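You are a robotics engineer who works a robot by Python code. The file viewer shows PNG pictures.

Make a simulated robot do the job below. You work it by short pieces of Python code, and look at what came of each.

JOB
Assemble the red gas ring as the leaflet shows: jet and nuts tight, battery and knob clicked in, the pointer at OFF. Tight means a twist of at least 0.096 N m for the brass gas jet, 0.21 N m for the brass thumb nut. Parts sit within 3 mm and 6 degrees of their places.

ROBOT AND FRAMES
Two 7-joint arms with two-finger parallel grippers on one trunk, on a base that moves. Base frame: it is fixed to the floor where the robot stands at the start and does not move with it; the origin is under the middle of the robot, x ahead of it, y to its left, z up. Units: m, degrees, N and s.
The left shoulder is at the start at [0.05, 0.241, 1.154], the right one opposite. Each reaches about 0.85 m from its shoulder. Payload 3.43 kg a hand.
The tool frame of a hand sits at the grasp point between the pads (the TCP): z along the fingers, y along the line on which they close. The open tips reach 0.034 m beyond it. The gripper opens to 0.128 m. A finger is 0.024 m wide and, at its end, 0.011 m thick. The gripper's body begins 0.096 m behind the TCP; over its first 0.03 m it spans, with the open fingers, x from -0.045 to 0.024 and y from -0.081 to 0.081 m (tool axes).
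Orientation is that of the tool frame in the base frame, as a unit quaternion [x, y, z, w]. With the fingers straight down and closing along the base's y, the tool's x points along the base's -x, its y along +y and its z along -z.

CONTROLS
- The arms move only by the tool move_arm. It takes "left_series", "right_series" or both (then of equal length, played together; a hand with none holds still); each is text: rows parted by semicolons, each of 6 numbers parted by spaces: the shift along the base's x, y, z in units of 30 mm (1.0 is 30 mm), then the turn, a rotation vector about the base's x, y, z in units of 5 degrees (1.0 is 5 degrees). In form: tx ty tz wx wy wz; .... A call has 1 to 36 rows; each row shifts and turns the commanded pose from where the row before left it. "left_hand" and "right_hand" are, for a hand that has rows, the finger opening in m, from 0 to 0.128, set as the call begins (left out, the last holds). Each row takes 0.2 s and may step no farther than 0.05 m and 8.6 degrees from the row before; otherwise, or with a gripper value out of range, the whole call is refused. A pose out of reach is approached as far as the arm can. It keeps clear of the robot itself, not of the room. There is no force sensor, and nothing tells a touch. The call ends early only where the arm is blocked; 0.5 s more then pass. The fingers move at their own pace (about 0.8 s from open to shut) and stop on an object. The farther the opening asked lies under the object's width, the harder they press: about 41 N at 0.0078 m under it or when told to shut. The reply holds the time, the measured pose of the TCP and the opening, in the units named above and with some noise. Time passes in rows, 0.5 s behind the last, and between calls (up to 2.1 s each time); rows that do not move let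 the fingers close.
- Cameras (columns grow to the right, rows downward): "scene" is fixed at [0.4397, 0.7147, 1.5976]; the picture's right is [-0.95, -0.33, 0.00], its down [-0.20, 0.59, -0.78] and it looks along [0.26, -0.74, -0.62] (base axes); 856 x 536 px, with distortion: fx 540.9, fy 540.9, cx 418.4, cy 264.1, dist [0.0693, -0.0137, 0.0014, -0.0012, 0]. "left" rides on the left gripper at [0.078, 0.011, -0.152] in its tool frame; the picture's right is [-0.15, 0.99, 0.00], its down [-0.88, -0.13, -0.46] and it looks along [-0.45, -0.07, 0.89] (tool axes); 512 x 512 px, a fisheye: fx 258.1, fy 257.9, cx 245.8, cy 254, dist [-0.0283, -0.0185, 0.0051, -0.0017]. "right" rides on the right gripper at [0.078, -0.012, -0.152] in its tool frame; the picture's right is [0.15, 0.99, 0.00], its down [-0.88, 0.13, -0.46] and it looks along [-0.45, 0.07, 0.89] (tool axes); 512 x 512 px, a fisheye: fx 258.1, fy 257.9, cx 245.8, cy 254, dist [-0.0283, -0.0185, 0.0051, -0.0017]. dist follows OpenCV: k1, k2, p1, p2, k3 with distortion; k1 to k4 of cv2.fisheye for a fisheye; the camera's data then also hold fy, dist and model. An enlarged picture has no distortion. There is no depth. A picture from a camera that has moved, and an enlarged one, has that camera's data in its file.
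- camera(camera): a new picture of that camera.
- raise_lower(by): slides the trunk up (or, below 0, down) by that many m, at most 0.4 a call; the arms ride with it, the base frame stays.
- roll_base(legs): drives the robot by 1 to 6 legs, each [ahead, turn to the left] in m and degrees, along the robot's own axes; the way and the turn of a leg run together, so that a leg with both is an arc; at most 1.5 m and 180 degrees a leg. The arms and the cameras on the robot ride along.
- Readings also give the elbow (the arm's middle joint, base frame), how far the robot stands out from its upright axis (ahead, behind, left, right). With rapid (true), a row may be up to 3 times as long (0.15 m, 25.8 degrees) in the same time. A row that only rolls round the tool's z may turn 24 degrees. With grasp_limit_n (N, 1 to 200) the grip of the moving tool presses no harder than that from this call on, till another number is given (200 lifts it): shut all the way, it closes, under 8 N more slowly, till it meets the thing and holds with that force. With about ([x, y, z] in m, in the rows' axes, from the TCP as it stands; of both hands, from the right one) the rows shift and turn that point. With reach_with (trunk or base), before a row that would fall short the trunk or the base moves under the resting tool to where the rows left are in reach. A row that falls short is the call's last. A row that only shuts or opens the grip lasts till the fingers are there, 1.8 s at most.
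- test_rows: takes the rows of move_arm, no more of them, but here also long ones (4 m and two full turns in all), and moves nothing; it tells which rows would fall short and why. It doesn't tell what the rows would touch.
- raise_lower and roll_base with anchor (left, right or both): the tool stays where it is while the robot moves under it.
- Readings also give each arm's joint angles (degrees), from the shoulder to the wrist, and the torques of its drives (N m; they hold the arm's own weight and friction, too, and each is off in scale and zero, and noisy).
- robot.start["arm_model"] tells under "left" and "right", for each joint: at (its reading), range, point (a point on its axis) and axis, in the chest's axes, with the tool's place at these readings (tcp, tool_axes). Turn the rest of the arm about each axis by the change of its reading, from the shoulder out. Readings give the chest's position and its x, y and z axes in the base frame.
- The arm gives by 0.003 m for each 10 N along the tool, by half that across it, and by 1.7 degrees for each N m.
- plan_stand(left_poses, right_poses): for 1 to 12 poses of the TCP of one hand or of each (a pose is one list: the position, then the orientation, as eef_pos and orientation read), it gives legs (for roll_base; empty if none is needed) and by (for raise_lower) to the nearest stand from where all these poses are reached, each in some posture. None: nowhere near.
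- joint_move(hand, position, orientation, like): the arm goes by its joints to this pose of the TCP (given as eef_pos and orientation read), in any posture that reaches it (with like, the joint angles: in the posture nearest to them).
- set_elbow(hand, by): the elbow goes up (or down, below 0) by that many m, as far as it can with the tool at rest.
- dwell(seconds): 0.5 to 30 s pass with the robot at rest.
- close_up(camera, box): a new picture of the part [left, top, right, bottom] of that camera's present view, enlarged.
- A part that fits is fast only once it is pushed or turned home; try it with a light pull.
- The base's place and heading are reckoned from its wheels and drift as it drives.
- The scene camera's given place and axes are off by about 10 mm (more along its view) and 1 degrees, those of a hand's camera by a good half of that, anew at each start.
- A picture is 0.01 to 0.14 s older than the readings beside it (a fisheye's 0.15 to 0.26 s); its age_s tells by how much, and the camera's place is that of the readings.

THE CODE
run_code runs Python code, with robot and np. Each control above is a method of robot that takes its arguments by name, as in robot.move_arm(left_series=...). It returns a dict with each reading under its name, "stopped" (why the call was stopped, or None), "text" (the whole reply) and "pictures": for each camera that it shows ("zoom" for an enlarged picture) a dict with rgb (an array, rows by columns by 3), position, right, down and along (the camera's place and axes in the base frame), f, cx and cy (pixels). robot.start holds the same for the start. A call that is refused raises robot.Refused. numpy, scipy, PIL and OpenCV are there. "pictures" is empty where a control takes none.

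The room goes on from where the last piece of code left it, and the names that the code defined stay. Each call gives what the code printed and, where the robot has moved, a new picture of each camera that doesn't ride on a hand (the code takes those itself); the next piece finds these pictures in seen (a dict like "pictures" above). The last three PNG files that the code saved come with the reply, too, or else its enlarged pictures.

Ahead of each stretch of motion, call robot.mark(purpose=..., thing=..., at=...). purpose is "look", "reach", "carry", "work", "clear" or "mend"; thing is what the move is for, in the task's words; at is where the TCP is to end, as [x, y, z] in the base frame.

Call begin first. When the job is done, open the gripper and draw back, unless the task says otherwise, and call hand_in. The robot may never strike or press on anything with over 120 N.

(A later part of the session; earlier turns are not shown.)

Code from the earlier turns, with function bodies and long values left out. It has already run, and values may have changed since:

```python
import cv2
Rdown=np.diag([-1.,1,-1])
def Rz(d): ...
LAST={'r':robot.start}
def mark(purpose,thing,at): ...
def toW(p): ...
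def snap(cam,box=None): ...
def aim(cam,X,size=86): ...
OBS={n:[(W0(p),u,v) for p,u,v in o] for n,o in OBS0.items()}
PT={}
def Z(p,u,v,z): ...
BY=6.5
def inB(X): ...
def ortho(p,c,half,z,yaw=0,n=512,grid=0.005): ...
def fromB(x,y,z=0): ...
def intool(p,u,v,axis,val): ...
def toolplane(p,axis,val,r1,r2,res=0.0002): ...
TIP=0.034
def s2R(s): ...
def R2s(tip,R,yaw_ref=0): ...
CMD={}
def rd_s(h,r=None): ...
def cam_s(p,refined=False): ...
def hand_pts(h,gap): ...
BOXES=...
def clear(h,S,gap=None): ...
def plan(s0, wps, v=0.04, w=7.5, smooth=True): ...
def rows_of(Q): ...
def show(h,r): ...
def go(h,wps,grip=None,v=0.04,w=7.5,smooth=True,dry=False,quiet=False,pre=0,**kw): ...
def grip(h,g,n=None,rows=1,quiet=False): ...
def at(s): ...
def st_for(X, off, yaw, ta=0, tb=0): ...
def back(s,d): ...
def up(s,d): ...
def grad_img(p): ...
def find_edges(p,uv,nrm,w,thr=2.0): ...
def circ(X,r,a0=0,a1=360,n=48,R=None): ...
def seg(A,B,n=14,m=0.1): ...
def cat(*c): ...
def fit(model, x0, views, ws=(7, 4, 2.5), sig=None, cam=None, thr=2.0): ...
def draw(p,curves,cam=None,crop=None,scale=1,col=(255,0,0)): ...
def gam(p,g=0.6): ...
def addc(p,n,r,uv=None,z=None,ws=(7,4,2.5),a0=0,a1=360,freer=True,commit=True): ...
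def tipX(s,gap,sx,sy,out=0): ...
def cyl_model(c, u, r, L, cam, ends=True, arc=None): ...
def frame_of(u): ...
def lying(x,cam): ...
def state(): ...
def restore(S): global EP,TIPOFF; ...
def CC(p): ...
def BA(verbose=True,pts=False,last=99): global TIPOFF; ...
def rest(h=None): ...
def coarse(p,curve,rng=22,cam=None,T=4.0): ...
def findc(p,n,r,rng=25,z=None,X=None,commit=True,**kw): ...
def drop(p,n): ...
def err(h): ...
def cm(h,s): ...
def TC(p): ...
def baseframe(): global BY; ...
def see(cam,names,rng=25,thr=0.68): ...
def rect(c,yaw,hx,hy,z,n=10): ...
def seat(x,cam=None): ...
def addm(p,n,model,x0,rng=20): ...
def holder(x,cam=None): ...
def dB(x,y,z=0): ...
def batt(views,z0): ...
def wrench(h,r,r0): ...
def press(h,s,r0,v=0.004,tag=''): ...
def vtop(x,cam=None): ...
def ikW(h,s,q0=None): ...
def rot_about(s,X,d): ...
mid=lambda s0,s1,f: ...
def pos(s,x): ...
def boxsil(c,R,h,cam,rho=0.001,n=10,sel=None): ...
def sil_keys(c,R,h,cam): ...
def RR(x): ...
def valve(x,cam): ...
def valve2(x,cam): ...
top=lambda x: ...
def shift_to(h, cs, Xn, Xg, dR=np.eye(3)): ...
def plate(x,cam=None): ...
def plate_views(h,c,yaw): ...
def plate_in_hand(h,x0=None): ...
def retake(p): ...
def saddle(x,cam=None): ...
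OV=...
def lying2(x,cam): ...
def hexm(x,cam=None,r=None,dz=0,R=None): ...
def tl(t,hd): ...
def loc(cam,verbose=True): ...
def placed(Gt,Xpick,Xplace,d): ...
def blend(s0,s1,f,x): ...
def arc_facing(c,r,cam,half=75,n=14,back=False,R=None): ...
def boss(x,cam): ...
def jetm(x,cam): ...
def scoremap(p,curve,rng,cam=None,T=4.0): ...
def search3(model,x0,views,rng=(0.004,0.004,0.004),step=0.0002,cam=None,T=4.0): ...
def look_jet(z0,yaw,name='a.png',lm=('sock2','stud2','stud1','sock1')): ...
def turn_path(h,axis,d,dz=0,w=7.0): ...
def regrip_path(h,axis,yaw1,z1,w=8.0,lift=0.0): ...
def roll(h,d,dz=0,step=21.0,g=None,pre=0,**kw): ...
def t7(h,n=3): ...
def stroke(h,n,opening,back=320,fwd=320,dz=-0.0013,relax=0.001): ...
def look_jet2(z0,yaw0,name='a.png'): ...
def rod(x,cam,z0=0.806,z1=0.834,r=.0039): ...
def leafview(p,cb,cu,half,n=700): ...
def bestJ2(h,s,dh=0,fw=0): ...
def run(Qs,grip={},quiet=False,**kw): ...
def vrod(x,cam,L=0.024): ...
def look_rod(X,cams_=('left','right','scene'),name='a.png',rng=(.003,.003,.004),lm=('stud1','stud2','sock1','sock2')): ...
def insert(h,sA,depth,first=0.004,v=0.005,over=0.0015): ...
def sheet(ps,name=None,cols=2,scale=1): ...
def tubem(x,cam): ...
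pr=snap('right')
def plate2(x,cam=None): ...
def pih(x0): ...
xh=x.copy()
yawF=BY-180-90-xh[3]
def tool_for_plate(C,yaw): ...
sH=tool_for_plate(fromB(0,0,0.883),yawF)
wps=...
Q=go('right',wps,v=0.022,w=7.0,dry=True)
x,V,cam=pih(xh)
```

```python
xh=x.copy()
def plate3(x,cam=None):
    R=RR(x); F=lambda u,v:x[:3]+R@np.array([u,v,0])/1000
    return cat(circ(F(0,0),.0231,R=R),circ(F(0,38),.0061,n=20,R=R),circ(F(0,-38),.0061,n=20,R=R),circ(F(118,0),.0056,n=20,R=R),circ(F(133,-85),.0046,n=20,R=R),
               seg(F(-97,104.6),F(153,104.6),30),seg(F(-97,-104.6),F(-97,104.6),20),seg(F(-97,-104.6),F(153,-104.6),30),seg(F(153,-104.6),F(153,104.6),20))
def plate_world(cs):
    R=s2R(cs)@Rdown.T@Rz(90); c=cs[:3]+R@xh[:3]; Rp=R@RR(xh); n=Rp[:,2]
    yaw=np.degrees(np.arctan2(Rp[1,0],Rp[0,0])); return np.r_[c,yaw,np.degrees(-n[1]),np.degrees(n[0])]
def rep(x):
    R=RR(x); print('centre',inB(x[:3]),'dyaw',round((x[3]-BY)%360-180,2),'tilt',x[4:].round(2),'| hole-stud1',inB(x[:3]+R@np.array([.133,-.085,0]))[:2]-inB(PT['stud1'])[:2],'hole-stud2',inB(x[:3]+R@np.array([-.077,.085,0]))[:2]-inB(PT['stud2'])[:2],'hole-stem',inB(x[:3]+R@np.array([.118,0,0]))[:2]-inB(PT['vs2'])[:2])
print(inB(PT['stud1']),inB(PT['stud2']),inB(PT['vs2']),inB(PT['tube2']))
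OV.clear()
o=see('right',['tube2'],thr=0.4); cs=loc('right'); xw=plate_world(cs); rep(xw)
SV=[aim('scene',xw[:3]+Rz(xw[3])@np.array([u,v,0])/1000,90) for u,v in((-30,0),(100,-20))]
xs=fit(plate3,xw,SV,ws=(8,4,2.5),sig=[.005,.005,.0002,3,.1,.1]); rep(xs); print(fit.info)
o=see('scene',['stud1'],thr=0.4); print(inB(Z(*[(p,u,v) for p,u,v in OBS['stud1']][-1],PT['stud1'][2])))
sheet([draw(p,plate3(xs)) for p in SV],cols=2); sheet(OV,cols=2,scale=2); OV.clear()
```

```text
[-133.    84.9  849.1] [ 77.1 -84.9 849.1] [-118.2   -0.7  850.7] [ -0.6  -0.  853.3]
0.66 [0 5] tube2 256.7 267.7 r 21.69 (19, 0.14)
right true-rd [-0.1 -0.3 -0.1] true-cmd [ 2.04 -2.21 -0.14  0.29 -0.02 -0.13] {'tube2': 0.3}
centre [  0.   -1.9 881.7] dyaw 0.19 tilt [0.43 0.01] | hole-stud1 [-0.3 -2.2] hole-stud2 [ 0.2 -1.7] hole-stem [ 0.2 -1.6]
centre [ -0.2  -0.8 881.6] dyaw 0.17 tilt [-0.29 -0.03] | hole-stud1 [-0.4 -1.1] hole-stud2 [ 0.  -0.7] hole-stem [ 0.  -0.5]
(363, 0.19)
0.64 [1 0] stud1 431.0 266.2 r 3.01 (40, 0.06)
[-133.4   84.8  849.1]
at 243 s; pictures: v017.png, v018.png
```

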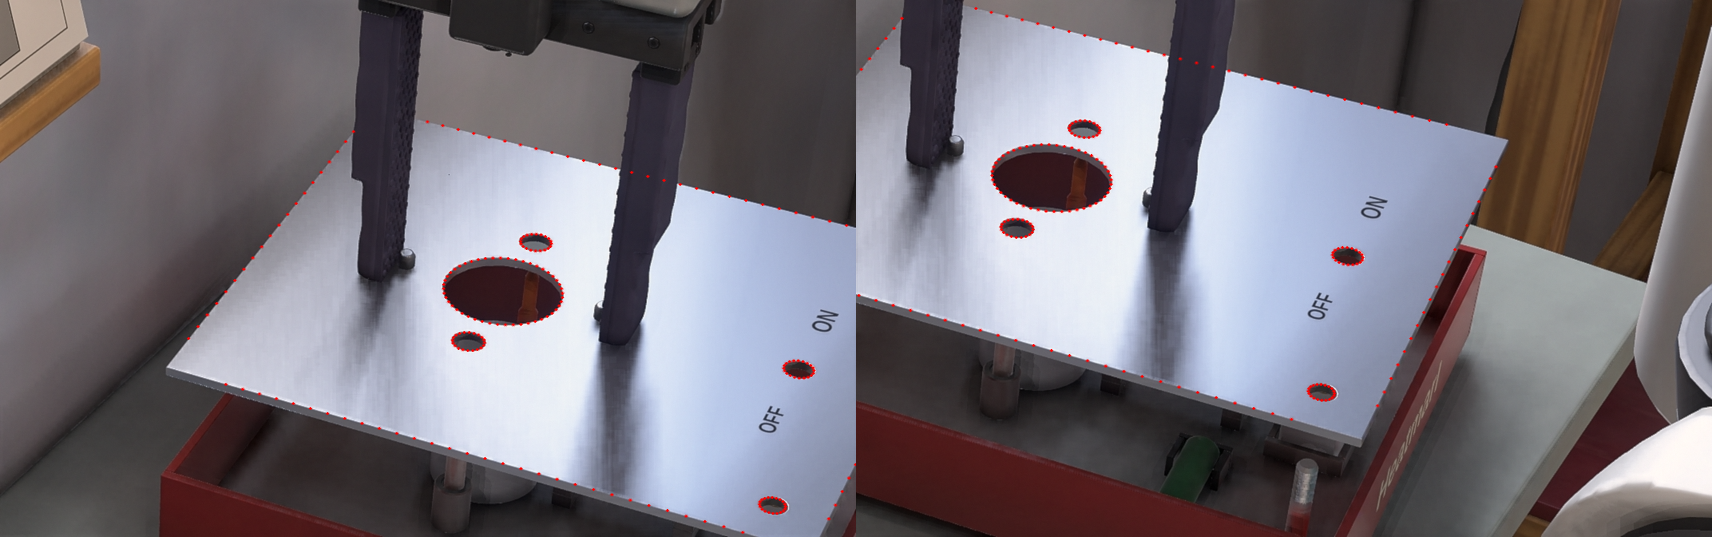

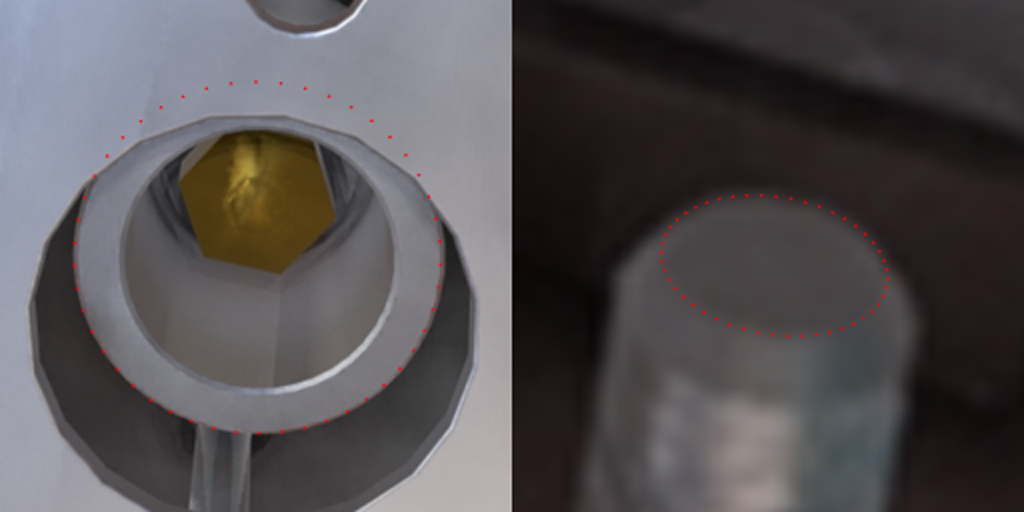

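```python
s1=CMD['right']+dB(-0.1,1.6,-5)+[0,0,0,-0.18,0,0]
s2=up(s1,-0.0165)
r0=LAST['r']
mark('carry','top plate',at(s2))
r=go('right',[(s1,0.004),(s2,0.006)]); r=rest(); print(wrench('right',r,r0))
x,V,cam=pih(xh); 
OV.clear()
o=see('right',['tube2'],thr=0.4); cs=loc('right'); xw=plate_world(cs); rep(xw)
SV=[aim('scene',xw[:3]+Rz(xw[3])@np.array([u,v,0])/1000,90) for u,v in((-30,0),(100,-20))]
xs=fit(plate3,xw,SV,ws=(8,4,2.5),sig=[.005,.005,.00002,3,.1,.1]); rep(xs); print(fit.info)
sheet([draw(p,plate3(xs)) for p in SV],cols=2); sheet([draw(p,plate2(x),cam=cam) for p in V[:3]]+[cv2.resize(OV[0],(512,512))],cols=2,scale=1.3); OV.clear()
```

```text
right t 244.3 stopped None 
 cmd [   0.6633   -0.1745    0.8612 -263.6281    0.        0.    ] 
 rd  [   0.6653   -0.1772    0.8599 -263.1653   -0.0342   -0.2539] gap 0.0873 
 q [98.2, 30.5, -102.9, 105.9, -85.6, 80.0, 155.3] tq [13.88, 0.54, 7.29, -0.37, -0.06, 0.01, -0.03] elbow [ 0.5558 -0.4506  1.1801] chest z 1.1479
[-0.1  0.2  1.7]
plate in hand [-0.0579  4.782  -1.0048 -0.0741 -0.1393  0.0874] (106, 0.21)
0.99 [0 4] tube2 257.4 269.8 r 21.42 (29, 0.17)
right true-rd [-0.2 -0.2  0. ] true-cmd [ 1.53 -2.79 -1.34  0.5  -0.19 -0.16] {'tube2': 0.2}
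centre [ -0.7  -0.8 859. ] dyaw 0.22 tilt [0.4  0.18] | hole-stud1 [-1.  -1.2] hole-stud2 [-0.4 -0.6] hole-stem [-0.5 -0.5]
centre [ -0.7  -1.  859. ] dyaw 0.3 tilt [-0.31 -0.07] | hole-stud1 [-1.1 -1.6] hole-stud2 [-0.3 -0.7] hole-stem [-0.5 -0.9]
(346, 0.21)
at 245 s; pictures: scene, v019.png, v020.png
```

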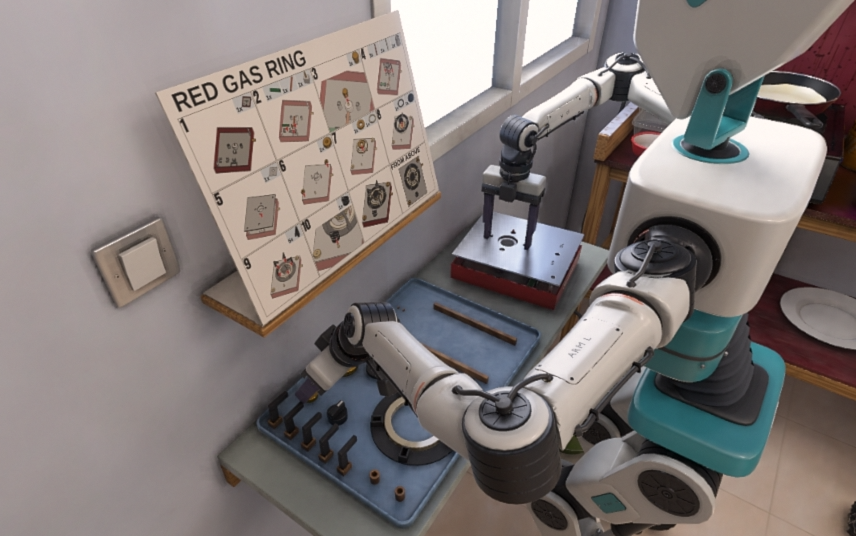

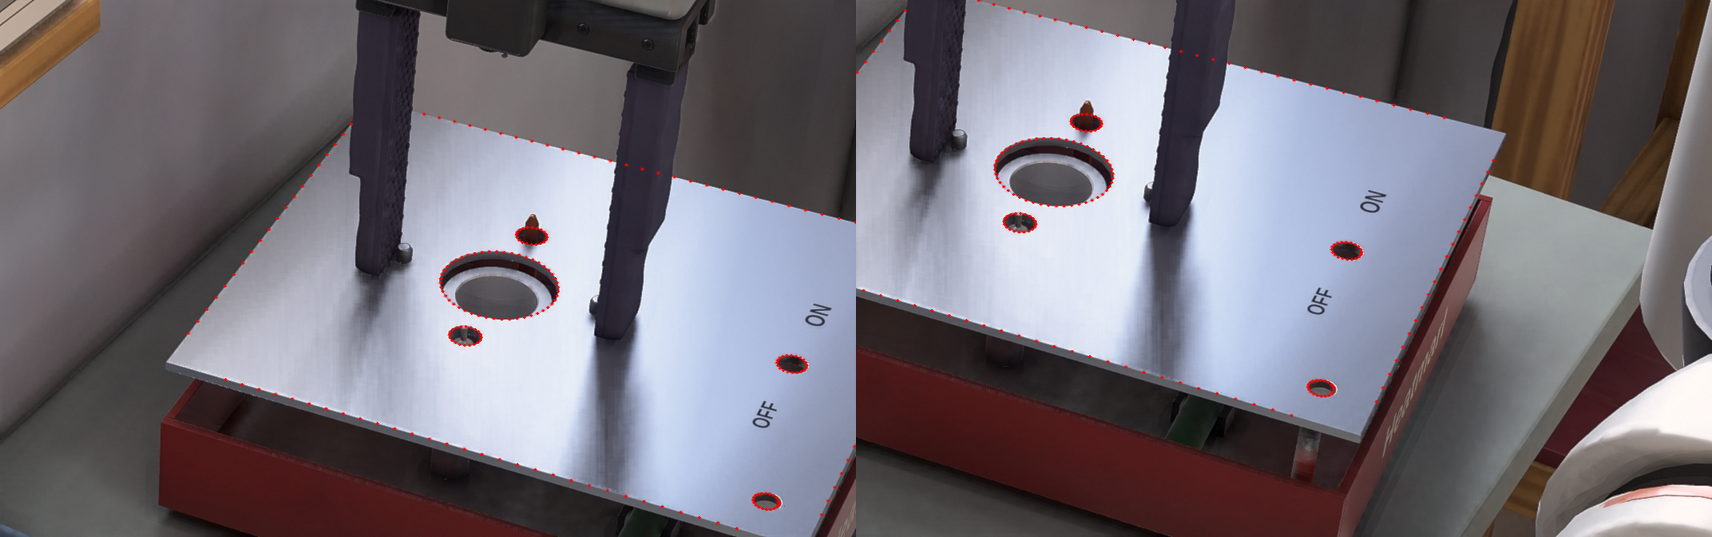

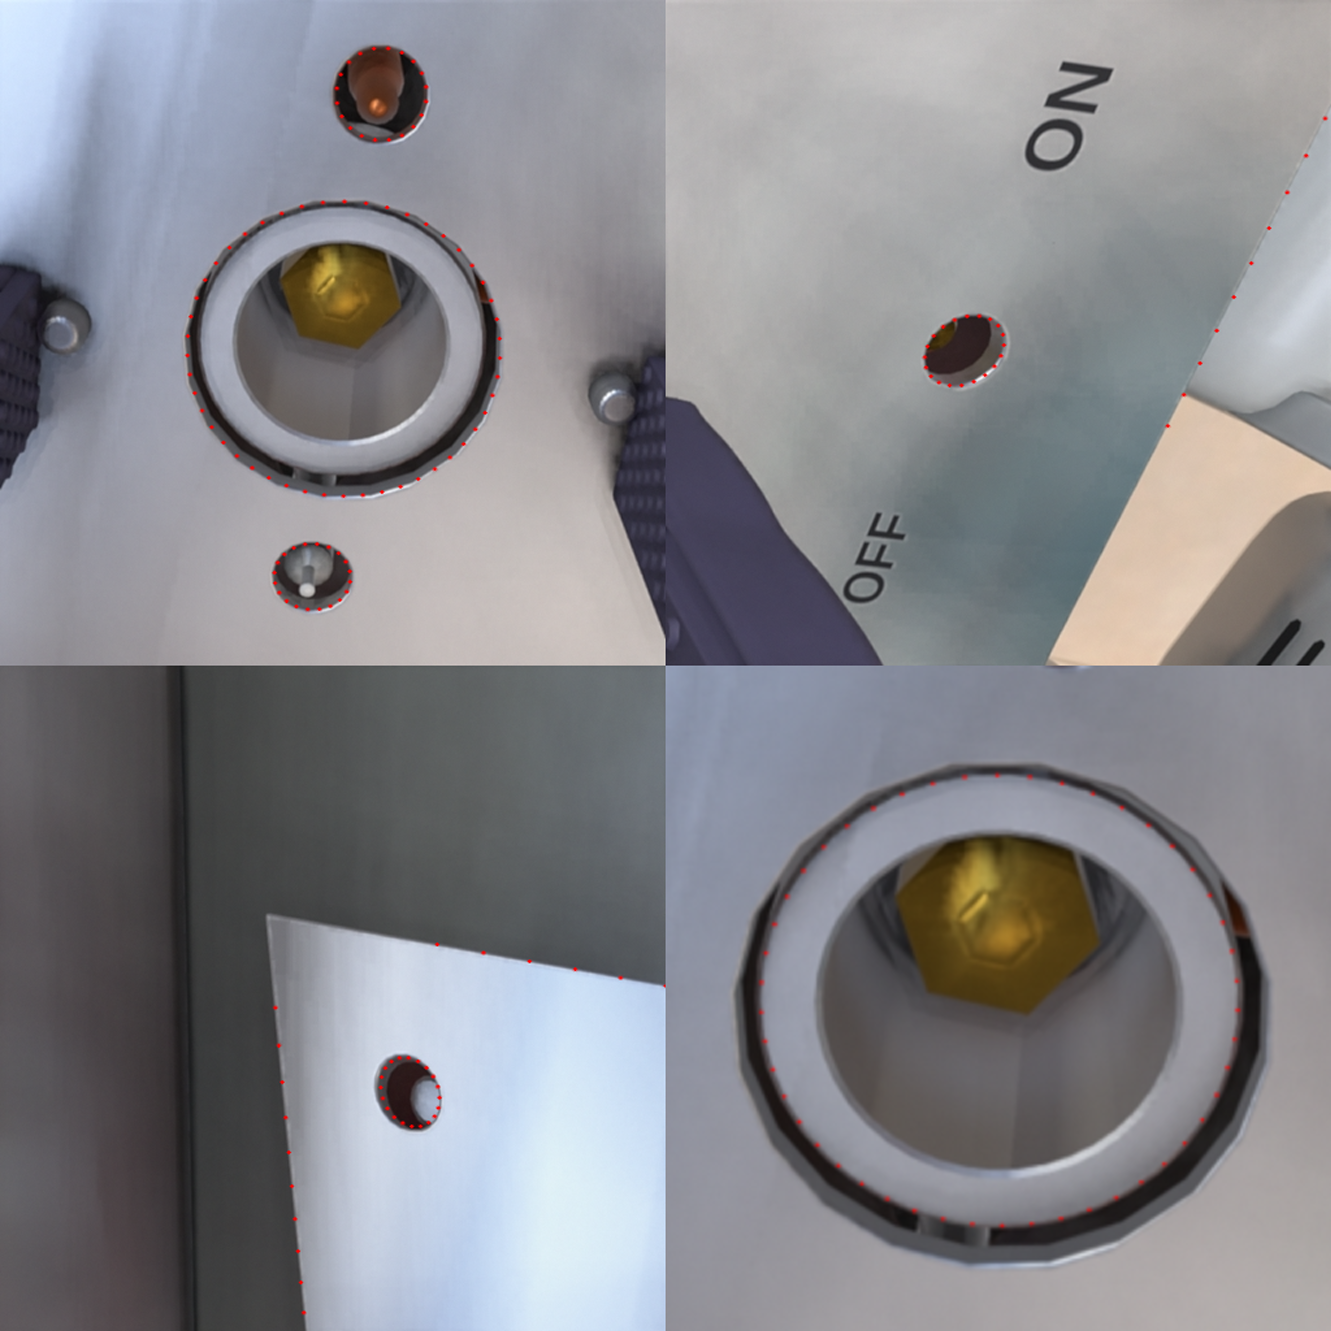

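```python
s1=CMD['right']+dB(0.5,0.9,-1.5)+[0,0,0,-0.27,0,0]
s2=up(s1,-0.0105)
r0=LAST['r']
mark('carry','top plate',at(up(s2,-0.014)))
r=go('right',[(s1,0.0012),(s2,0.0025)]); r=rest(); print(wrench('right',r,r0))
x,V,cam=pih(xh); 
OV.clear()
o=see('right',['tube2','vs2','stud2'],thr=0.4,rng=12); cs=loc('right'); xw=plate_world(cs); rep(xw)
SV=[aim('scene',xw[:3]+Rz(xw[3])@np.array([u,v,0])/1000,90) for u,v in((-30,0),(100,-20))]
xs=fit(plate3,xw,SV,ws=(8,4,2.5),sig=[.005,.005,.00002,3,.1,.1]); rep(xs); print(fit.info)
sheet([draw(p,plate3(xs)) for p in SV],cols=2); sheet([p for p in V[:3]],cols=3,scale=1.2); OV.clear()
```

```text
right t 246.7 stopped None 
 cmd [   0.6637   -0.1736    0.8492 -263.8981    0.        0.    ] 
 rd  [   0.6654   -0.1744    0.847  -263.5752    0.0945   -0.0648] gap 0.0873 
 q [97.0, 30.2, -103.6, 105.7, -87.0, 78.8, 156.1] tq [13.86, -0.08, 7.18, -0.68, -0.1, 0.1, -0.04] elbow [ 0.5586 -0.4488  1.1758] chest z 1.1479
[-0.3  0.2 -0.6]
plate in hand [-0.2466  4.7948 -1.3165 -0.0645 -0.1345 -0.0884] (97, 0.16)
0.93 [0 3] tube2 255.9 265.9 r 21.54 (31, 0.17)
0.87 [-2  6] vs2 215.8 267.6 r 2.94 (40, 0.08)
1.0 [5 6] stud2 311.2 324.2 r 3.0 (51, 0.05)
right true-rd [-0.  -1.3  0.9] true-cmd [ 1.73 -2.2  -1.4   0.32  0.11 -0.1 ] {'stud2': 2.4, 'tube2': 2.2, 'vs2': 2.5}
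centre [  0.1   0.7 846.9] dyaw -0.23 tilt [ 0.46 -0.13] | hole-stud1 [0.4 1.3] hole-stud2 [-0.4  0.3] hole-stem [0.3 1.8]
centre [  0.2  -0.2 846.9] dyaw -0.15 tilt [-0.21 -0.27] | hole-stud1 [0.4 0.2] hole-stud2 [-0.1 -0.5] hole-stem [0.4 0.8]
(314, 0.3)
at 247 s; pictures: scene, v021.png, v022.png
```

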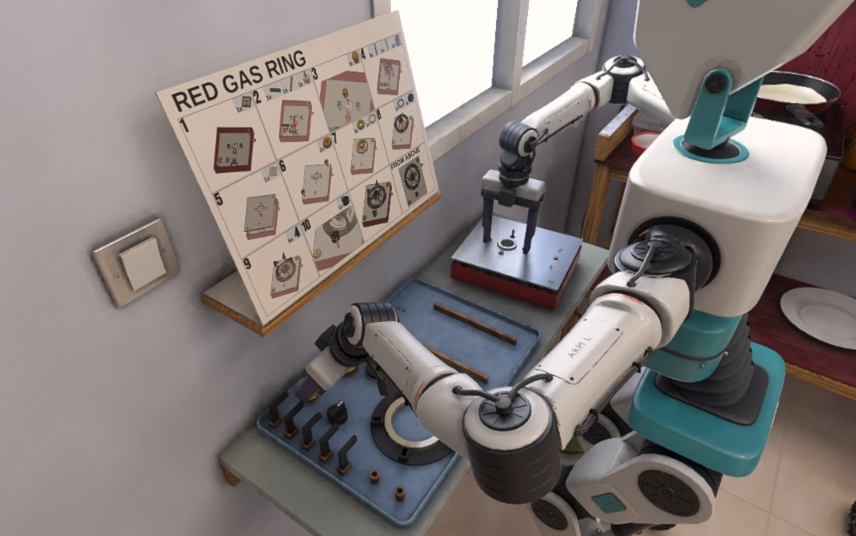

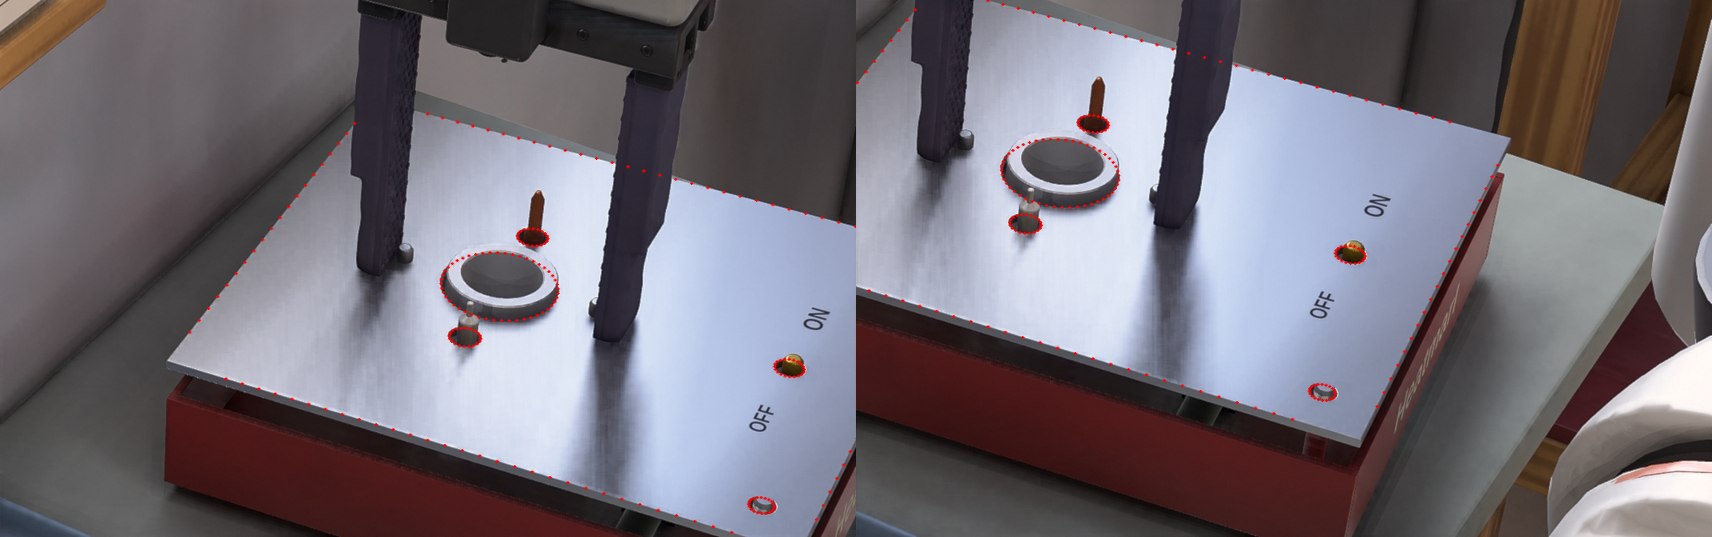

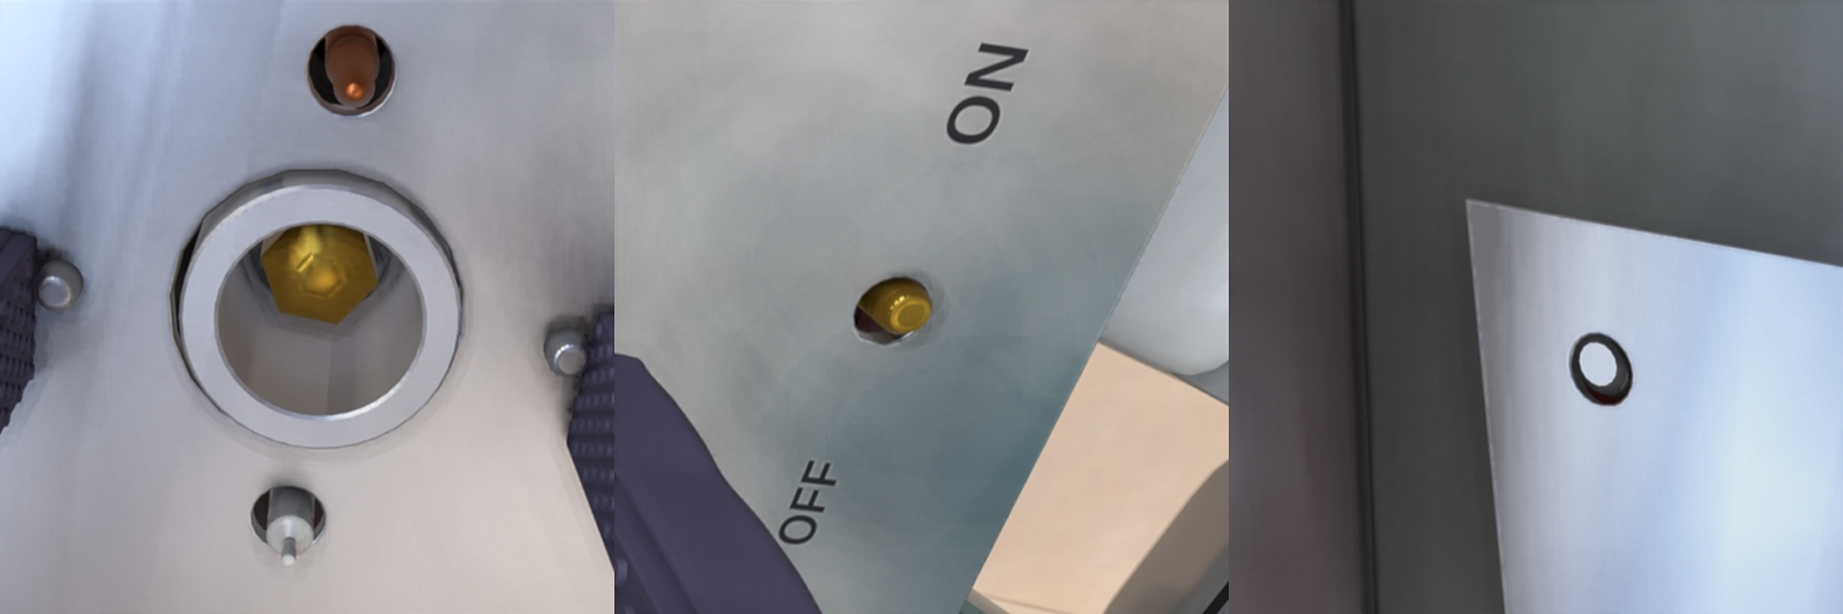

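```python
r0=LAST['r']
r=press('right',up(CMD['right'],-0.0162)+dB(-0.1,-0.2),r0,v=0.004,tag='seat'); r=rest(); print(wrench('right',r,r0),rd_s('right'))
x,V,cam=pih(xh)
sheet([snap('scene',[440,200,620,330])],cols=1,scale=1.5); sheet([p for p in V[:3]],cols=3,scale=1.2)
```

```text
seat cmd z 0.8330 rd-cmd [ 1.3 -1.   0.5  0.4  0.  -0.2] F [ 0.2  2.6 -3.9] gap 0.0873 t7 -0.12 None
[-0.1  2.4 -3.3] [   0.6649   -0.1748    0.8335 -263.4885    0.0298   -0.1592]
plate in hand [-0.3246  4.9666 -1.1125 -0.0964 -0.5635 -0.0373] (92, 0.34)
at 249 s; pictures: scene, v023.png, v024.png
```

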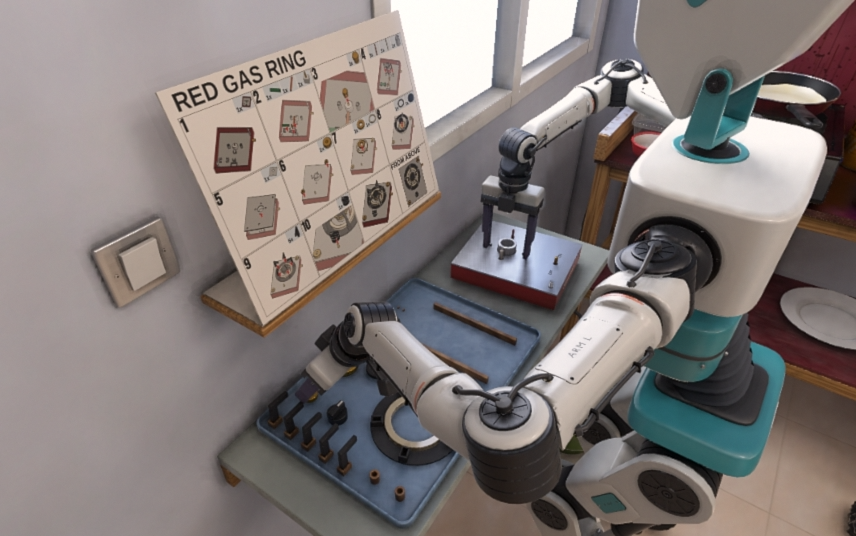

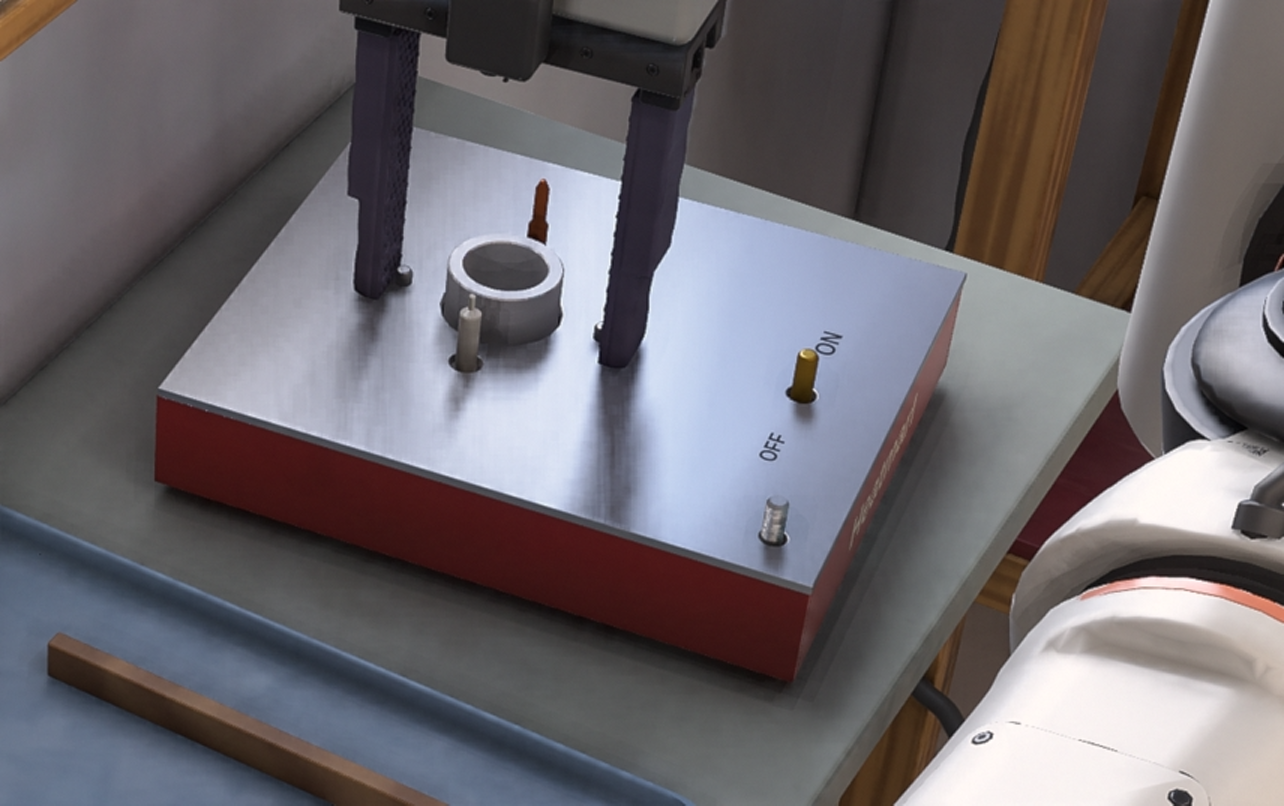

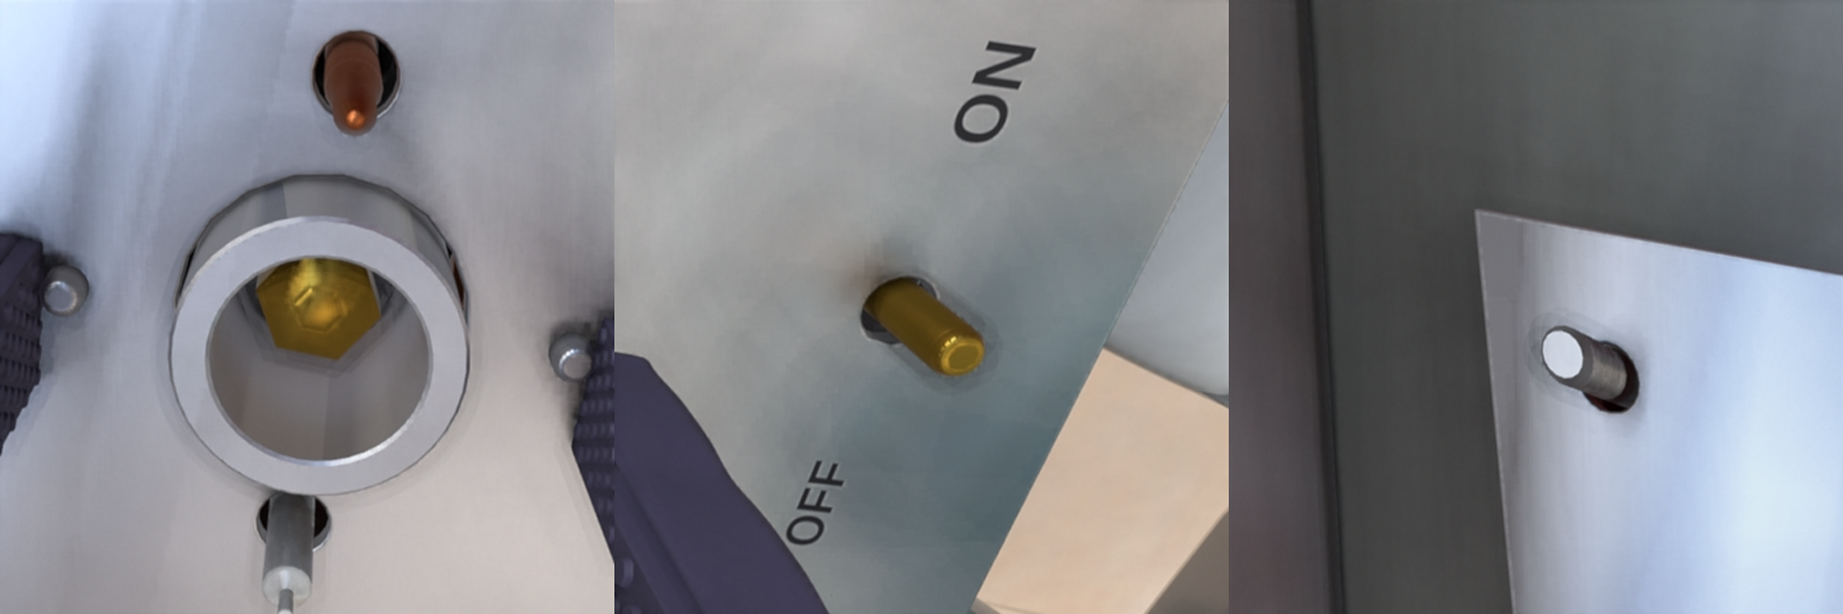

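```python
print(BOXES)
print(robot.start['arm_model']['right'])
cs=rd_s('right'); P,rr=hand_pts('right',0.087); X=cs[:3]+(P-[0,0,TIP])@s2R(cs).T
p=snap('scene',[430,95,660,260]); HB=p
sheet([draw(p,X,scale=2)],cols=1)
```

```text
{'wall': ([0.832, -2, 0], [2, 2, 3]), 'shelf': ([0.701, 0.06, 1.082], [0.84, 0.497, 1.1]), 'leaf1': ([0.705, 0.06, 1.1], [0.84, 0.497, 1.17]), 'leaf2': ([0.722, 0.06, 1.17], [0.84, 0.497, 1.26]), 'leaf3': ([0.745, 0.06, 1.26], [0.84, 0.497, 1.42]), 'sill': ([0.802, -1.2, 1.055], [0.9, 0.0, 1.1]), 'table': ([0.455, -0.4, 0.75], [0.84, 0.55, 0.7795])}
{'at': [89.43, 38.32, -60.03, 121.2, -74.02, 115.16, -93.65], 'range': [[-66.0, 170.0], [-23.0, 147.0], [-147.0, 147.0], [2.0, 144.0], [-164.0, 164.0], [-115.0, 115.0], [-172.0, 172.0]], 'point': [[0.05, -0.1767, 0.0], [0.05, -0.2411, 0.0], [0.123, -0.2988, -0.0007], [0.3041, -0.4198, 0.0074], [0.3286, -0.3367, 0.0534], [0.3402, -0.1526, 0.1405], [0.3403, -0.1525, 0.0855]], 'axis': [[0.0, -1.0, 0.0], [-0.01, 0.0, -0.9999], [0.7846, -0.62, -0.0079], [-0.3011, -0.392, 0.8693], [0.0572, 0.9025, 0.4268], [-0.998, 0.0634, -0.0003], [0.0004, 0.0018, -1.0]], 'slides': [False, False, False, False, False, False, False], 'tcp': [0.3403, -0.1521, -0.0955], 'tool_axes': [[-1.0, -0.0004, -0.0004], [-0.0004, 1.0, 0.0018], [0.0004, 0.0018, -1.0]]}
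at 249 s; pictures: v025.png
```

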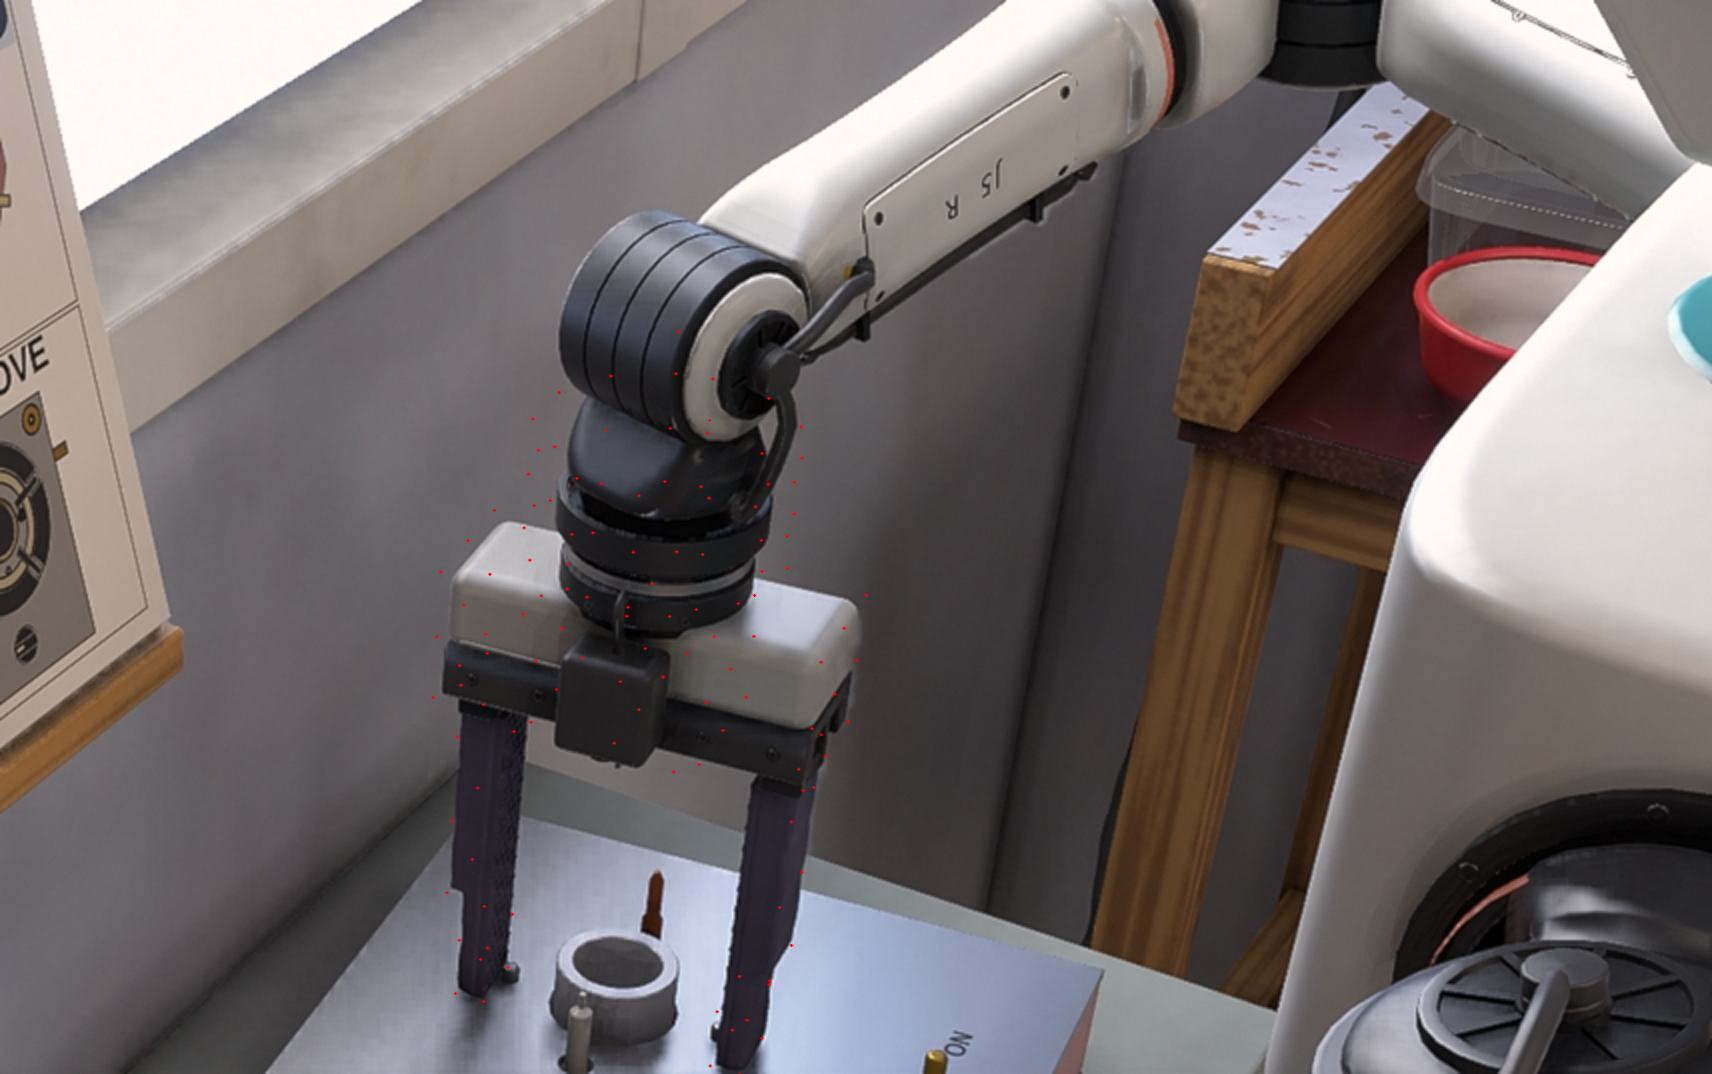

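```python
a=aim('left',PT['nut2']-[0,0,.005],86); b=aim('left',PT['nut1']-[0,0,.005],86); c=aim('left',PT['burner']-[0,0,.005],110)
d=aim('scene',PT['nut1'],90)
sheet([gam(a,.7),gam(b,.7),gam(c,.7)],cols=3,scale=1.2); sheet([gam(d,.7)],cols=1)
for hd in(0,10,20):
    G=st_for(PT['nut1']-[0,0,.005],[-0.007,0,-0.003],hd-180,*tl(33,hd)); print(hd,G,ikW('right',G),clear('right',[G,back(G,.04)],0.042))
```

```text
0 [   0.806     0.1185    0.7941 -180.       33.        0.    ] (array([  78,  -23, -102,   47, -127,   70,   83]), np.float64(0.0551), array([ 0.56, -0.17,  1.08])) {'wall': 16, 'shelf': 18, 'leaf1': 32, 'table': 8}
10 [   0.8059    0.1199    0.7941 -170.       32.4987    5.7304] (array([  83,  -22, -110,   55, -119,   62,   79]), np.float64(0.0), array([ 0.57, -0.18,  1.11])) {'wall': 11, 'shelf': 17, 'leaf1': 30, 'table': 8}
20 [   0.8055    0.1211    0.7941 -160.       31.0099   11.2867] (array([  84,  -17, -109,   60, -119,   57,   70]), np.float64(0.0), array([ 0.58, -0.2 ,  1.11])) {'wall': 6, 'shelf': 11, 'leaf1': 24, 'table': 8}
at 249 s; pictures: v026.png, v027.png
```

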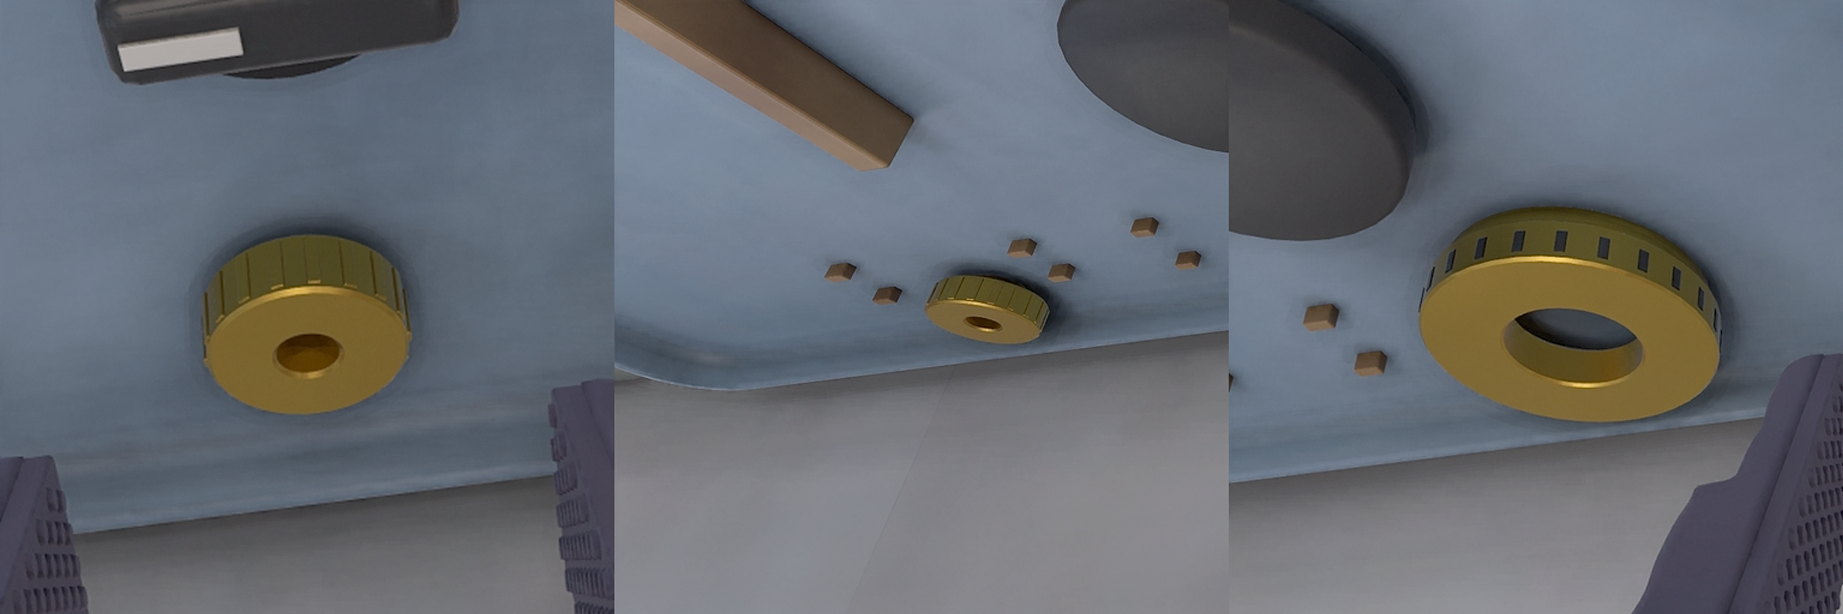

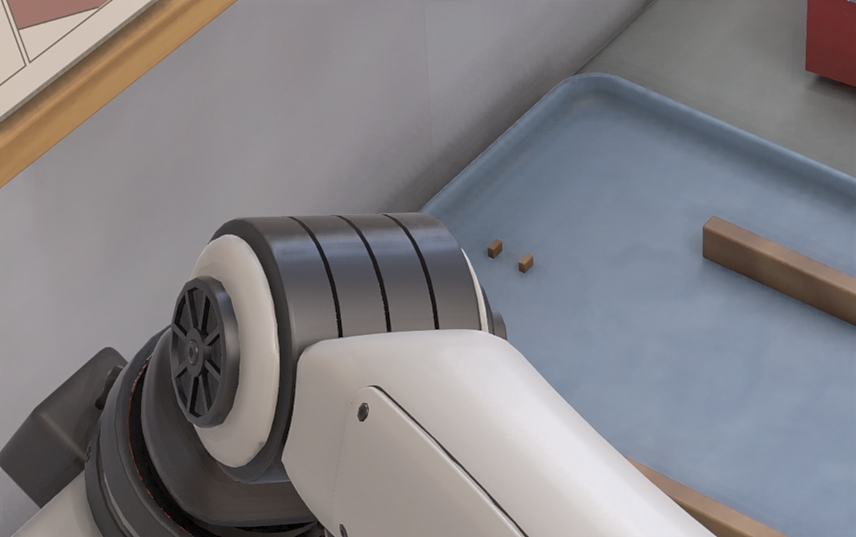

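```python
b2=aim('left',PT['nut1'],130)
ims=[]
for z in(0.785,0.797):
    ims+=[ortho(gam(b2,.7),(0.795,0.11),0.06,z,grid=0.01),ortho(gam(toW(pr) if 'pose' not in pr else pr,.7),(0.795,0.11),0.06,z,grid=0.01),ortho(gam(d,.7),(0.795,0.02),0.06,z,grid=0.01)]
sheet(ims,cols=3,scale=1.2)
```

```text
at 249 s; pictures: v028.png
```

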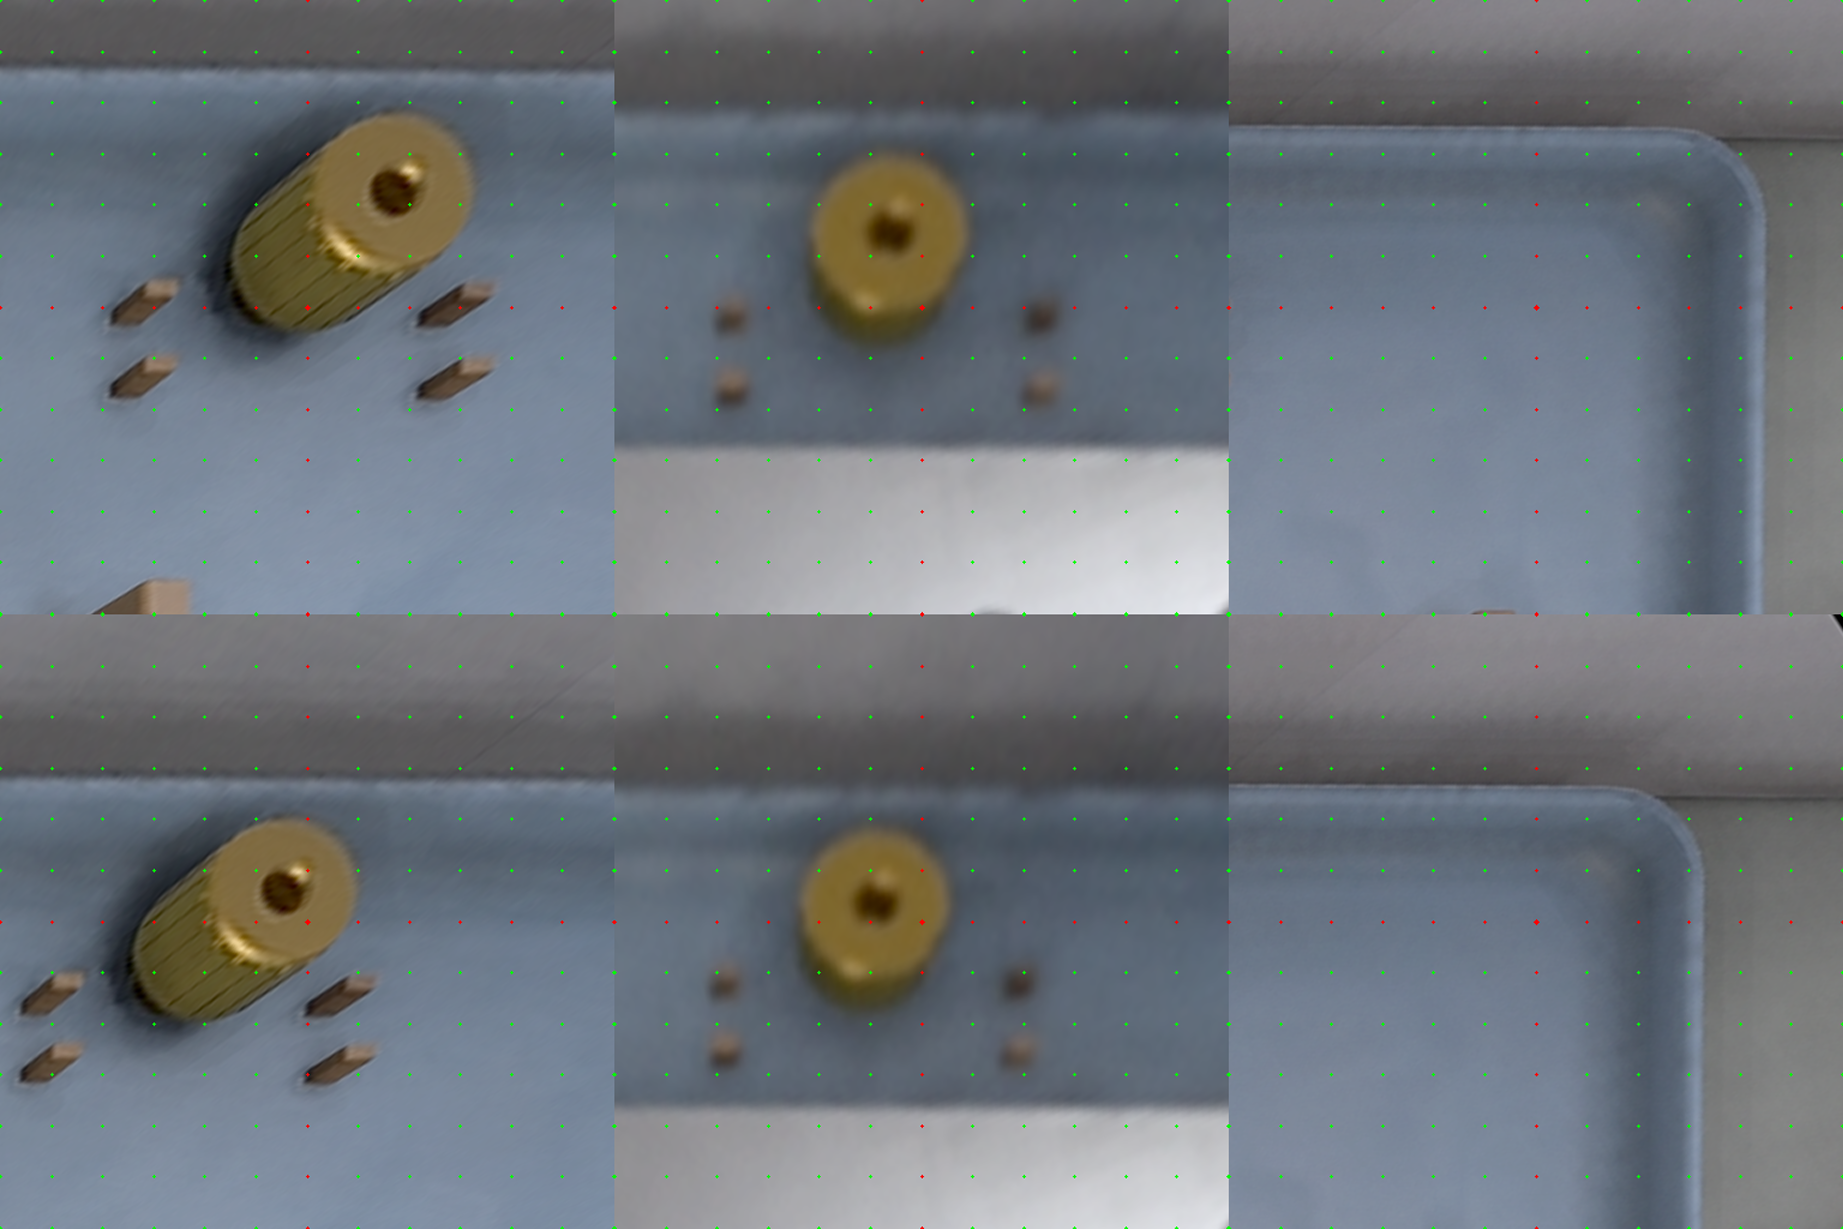

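```python
OV.clear(); o=see('left',['nut2','burner','nut1']); cs=loc('left'); print(cs); OV.clear()
PL=[aim('left',[a_,0.435,0.815],sz) for a_,sz in((0.785,86),(0.745,86),(0.706,100),(0.666,120),(0.627,130))]
PS=[aim('scene',[0.75,0.43,0.81],90),aim('scene',[0.66,0.43,0.81],90)]
sheet([gam(p,.55) for p in PL],cols=3,scale=1.2); sheet([gam(p,.55) for p in PS],cols=1,scale=1.6)
```

```text
0.91 [-4 -1] nut2 250.0 263.2 r 13.99 (27, 0.09)
0.97 [-2 -2] burner 277.3 263.4 r 29.93 (31, 0.13)
0.85 [-2 -1] nut1 313.2 251.0 r 14.2 (33, 0.13)
left true-rd [0.2 0.4 0.7] true-cmd [ 0.06 -0.09  1.94  0.16  0.06 -0.02] {'nut1': 0.3, 'burner': 0.9, 'nut2': 0.7}
[ 0.7653  0.3762  0.8357  0.1588 33.0613 -0.0188]
at 249 s; pictures: v029.png, v030.png
```

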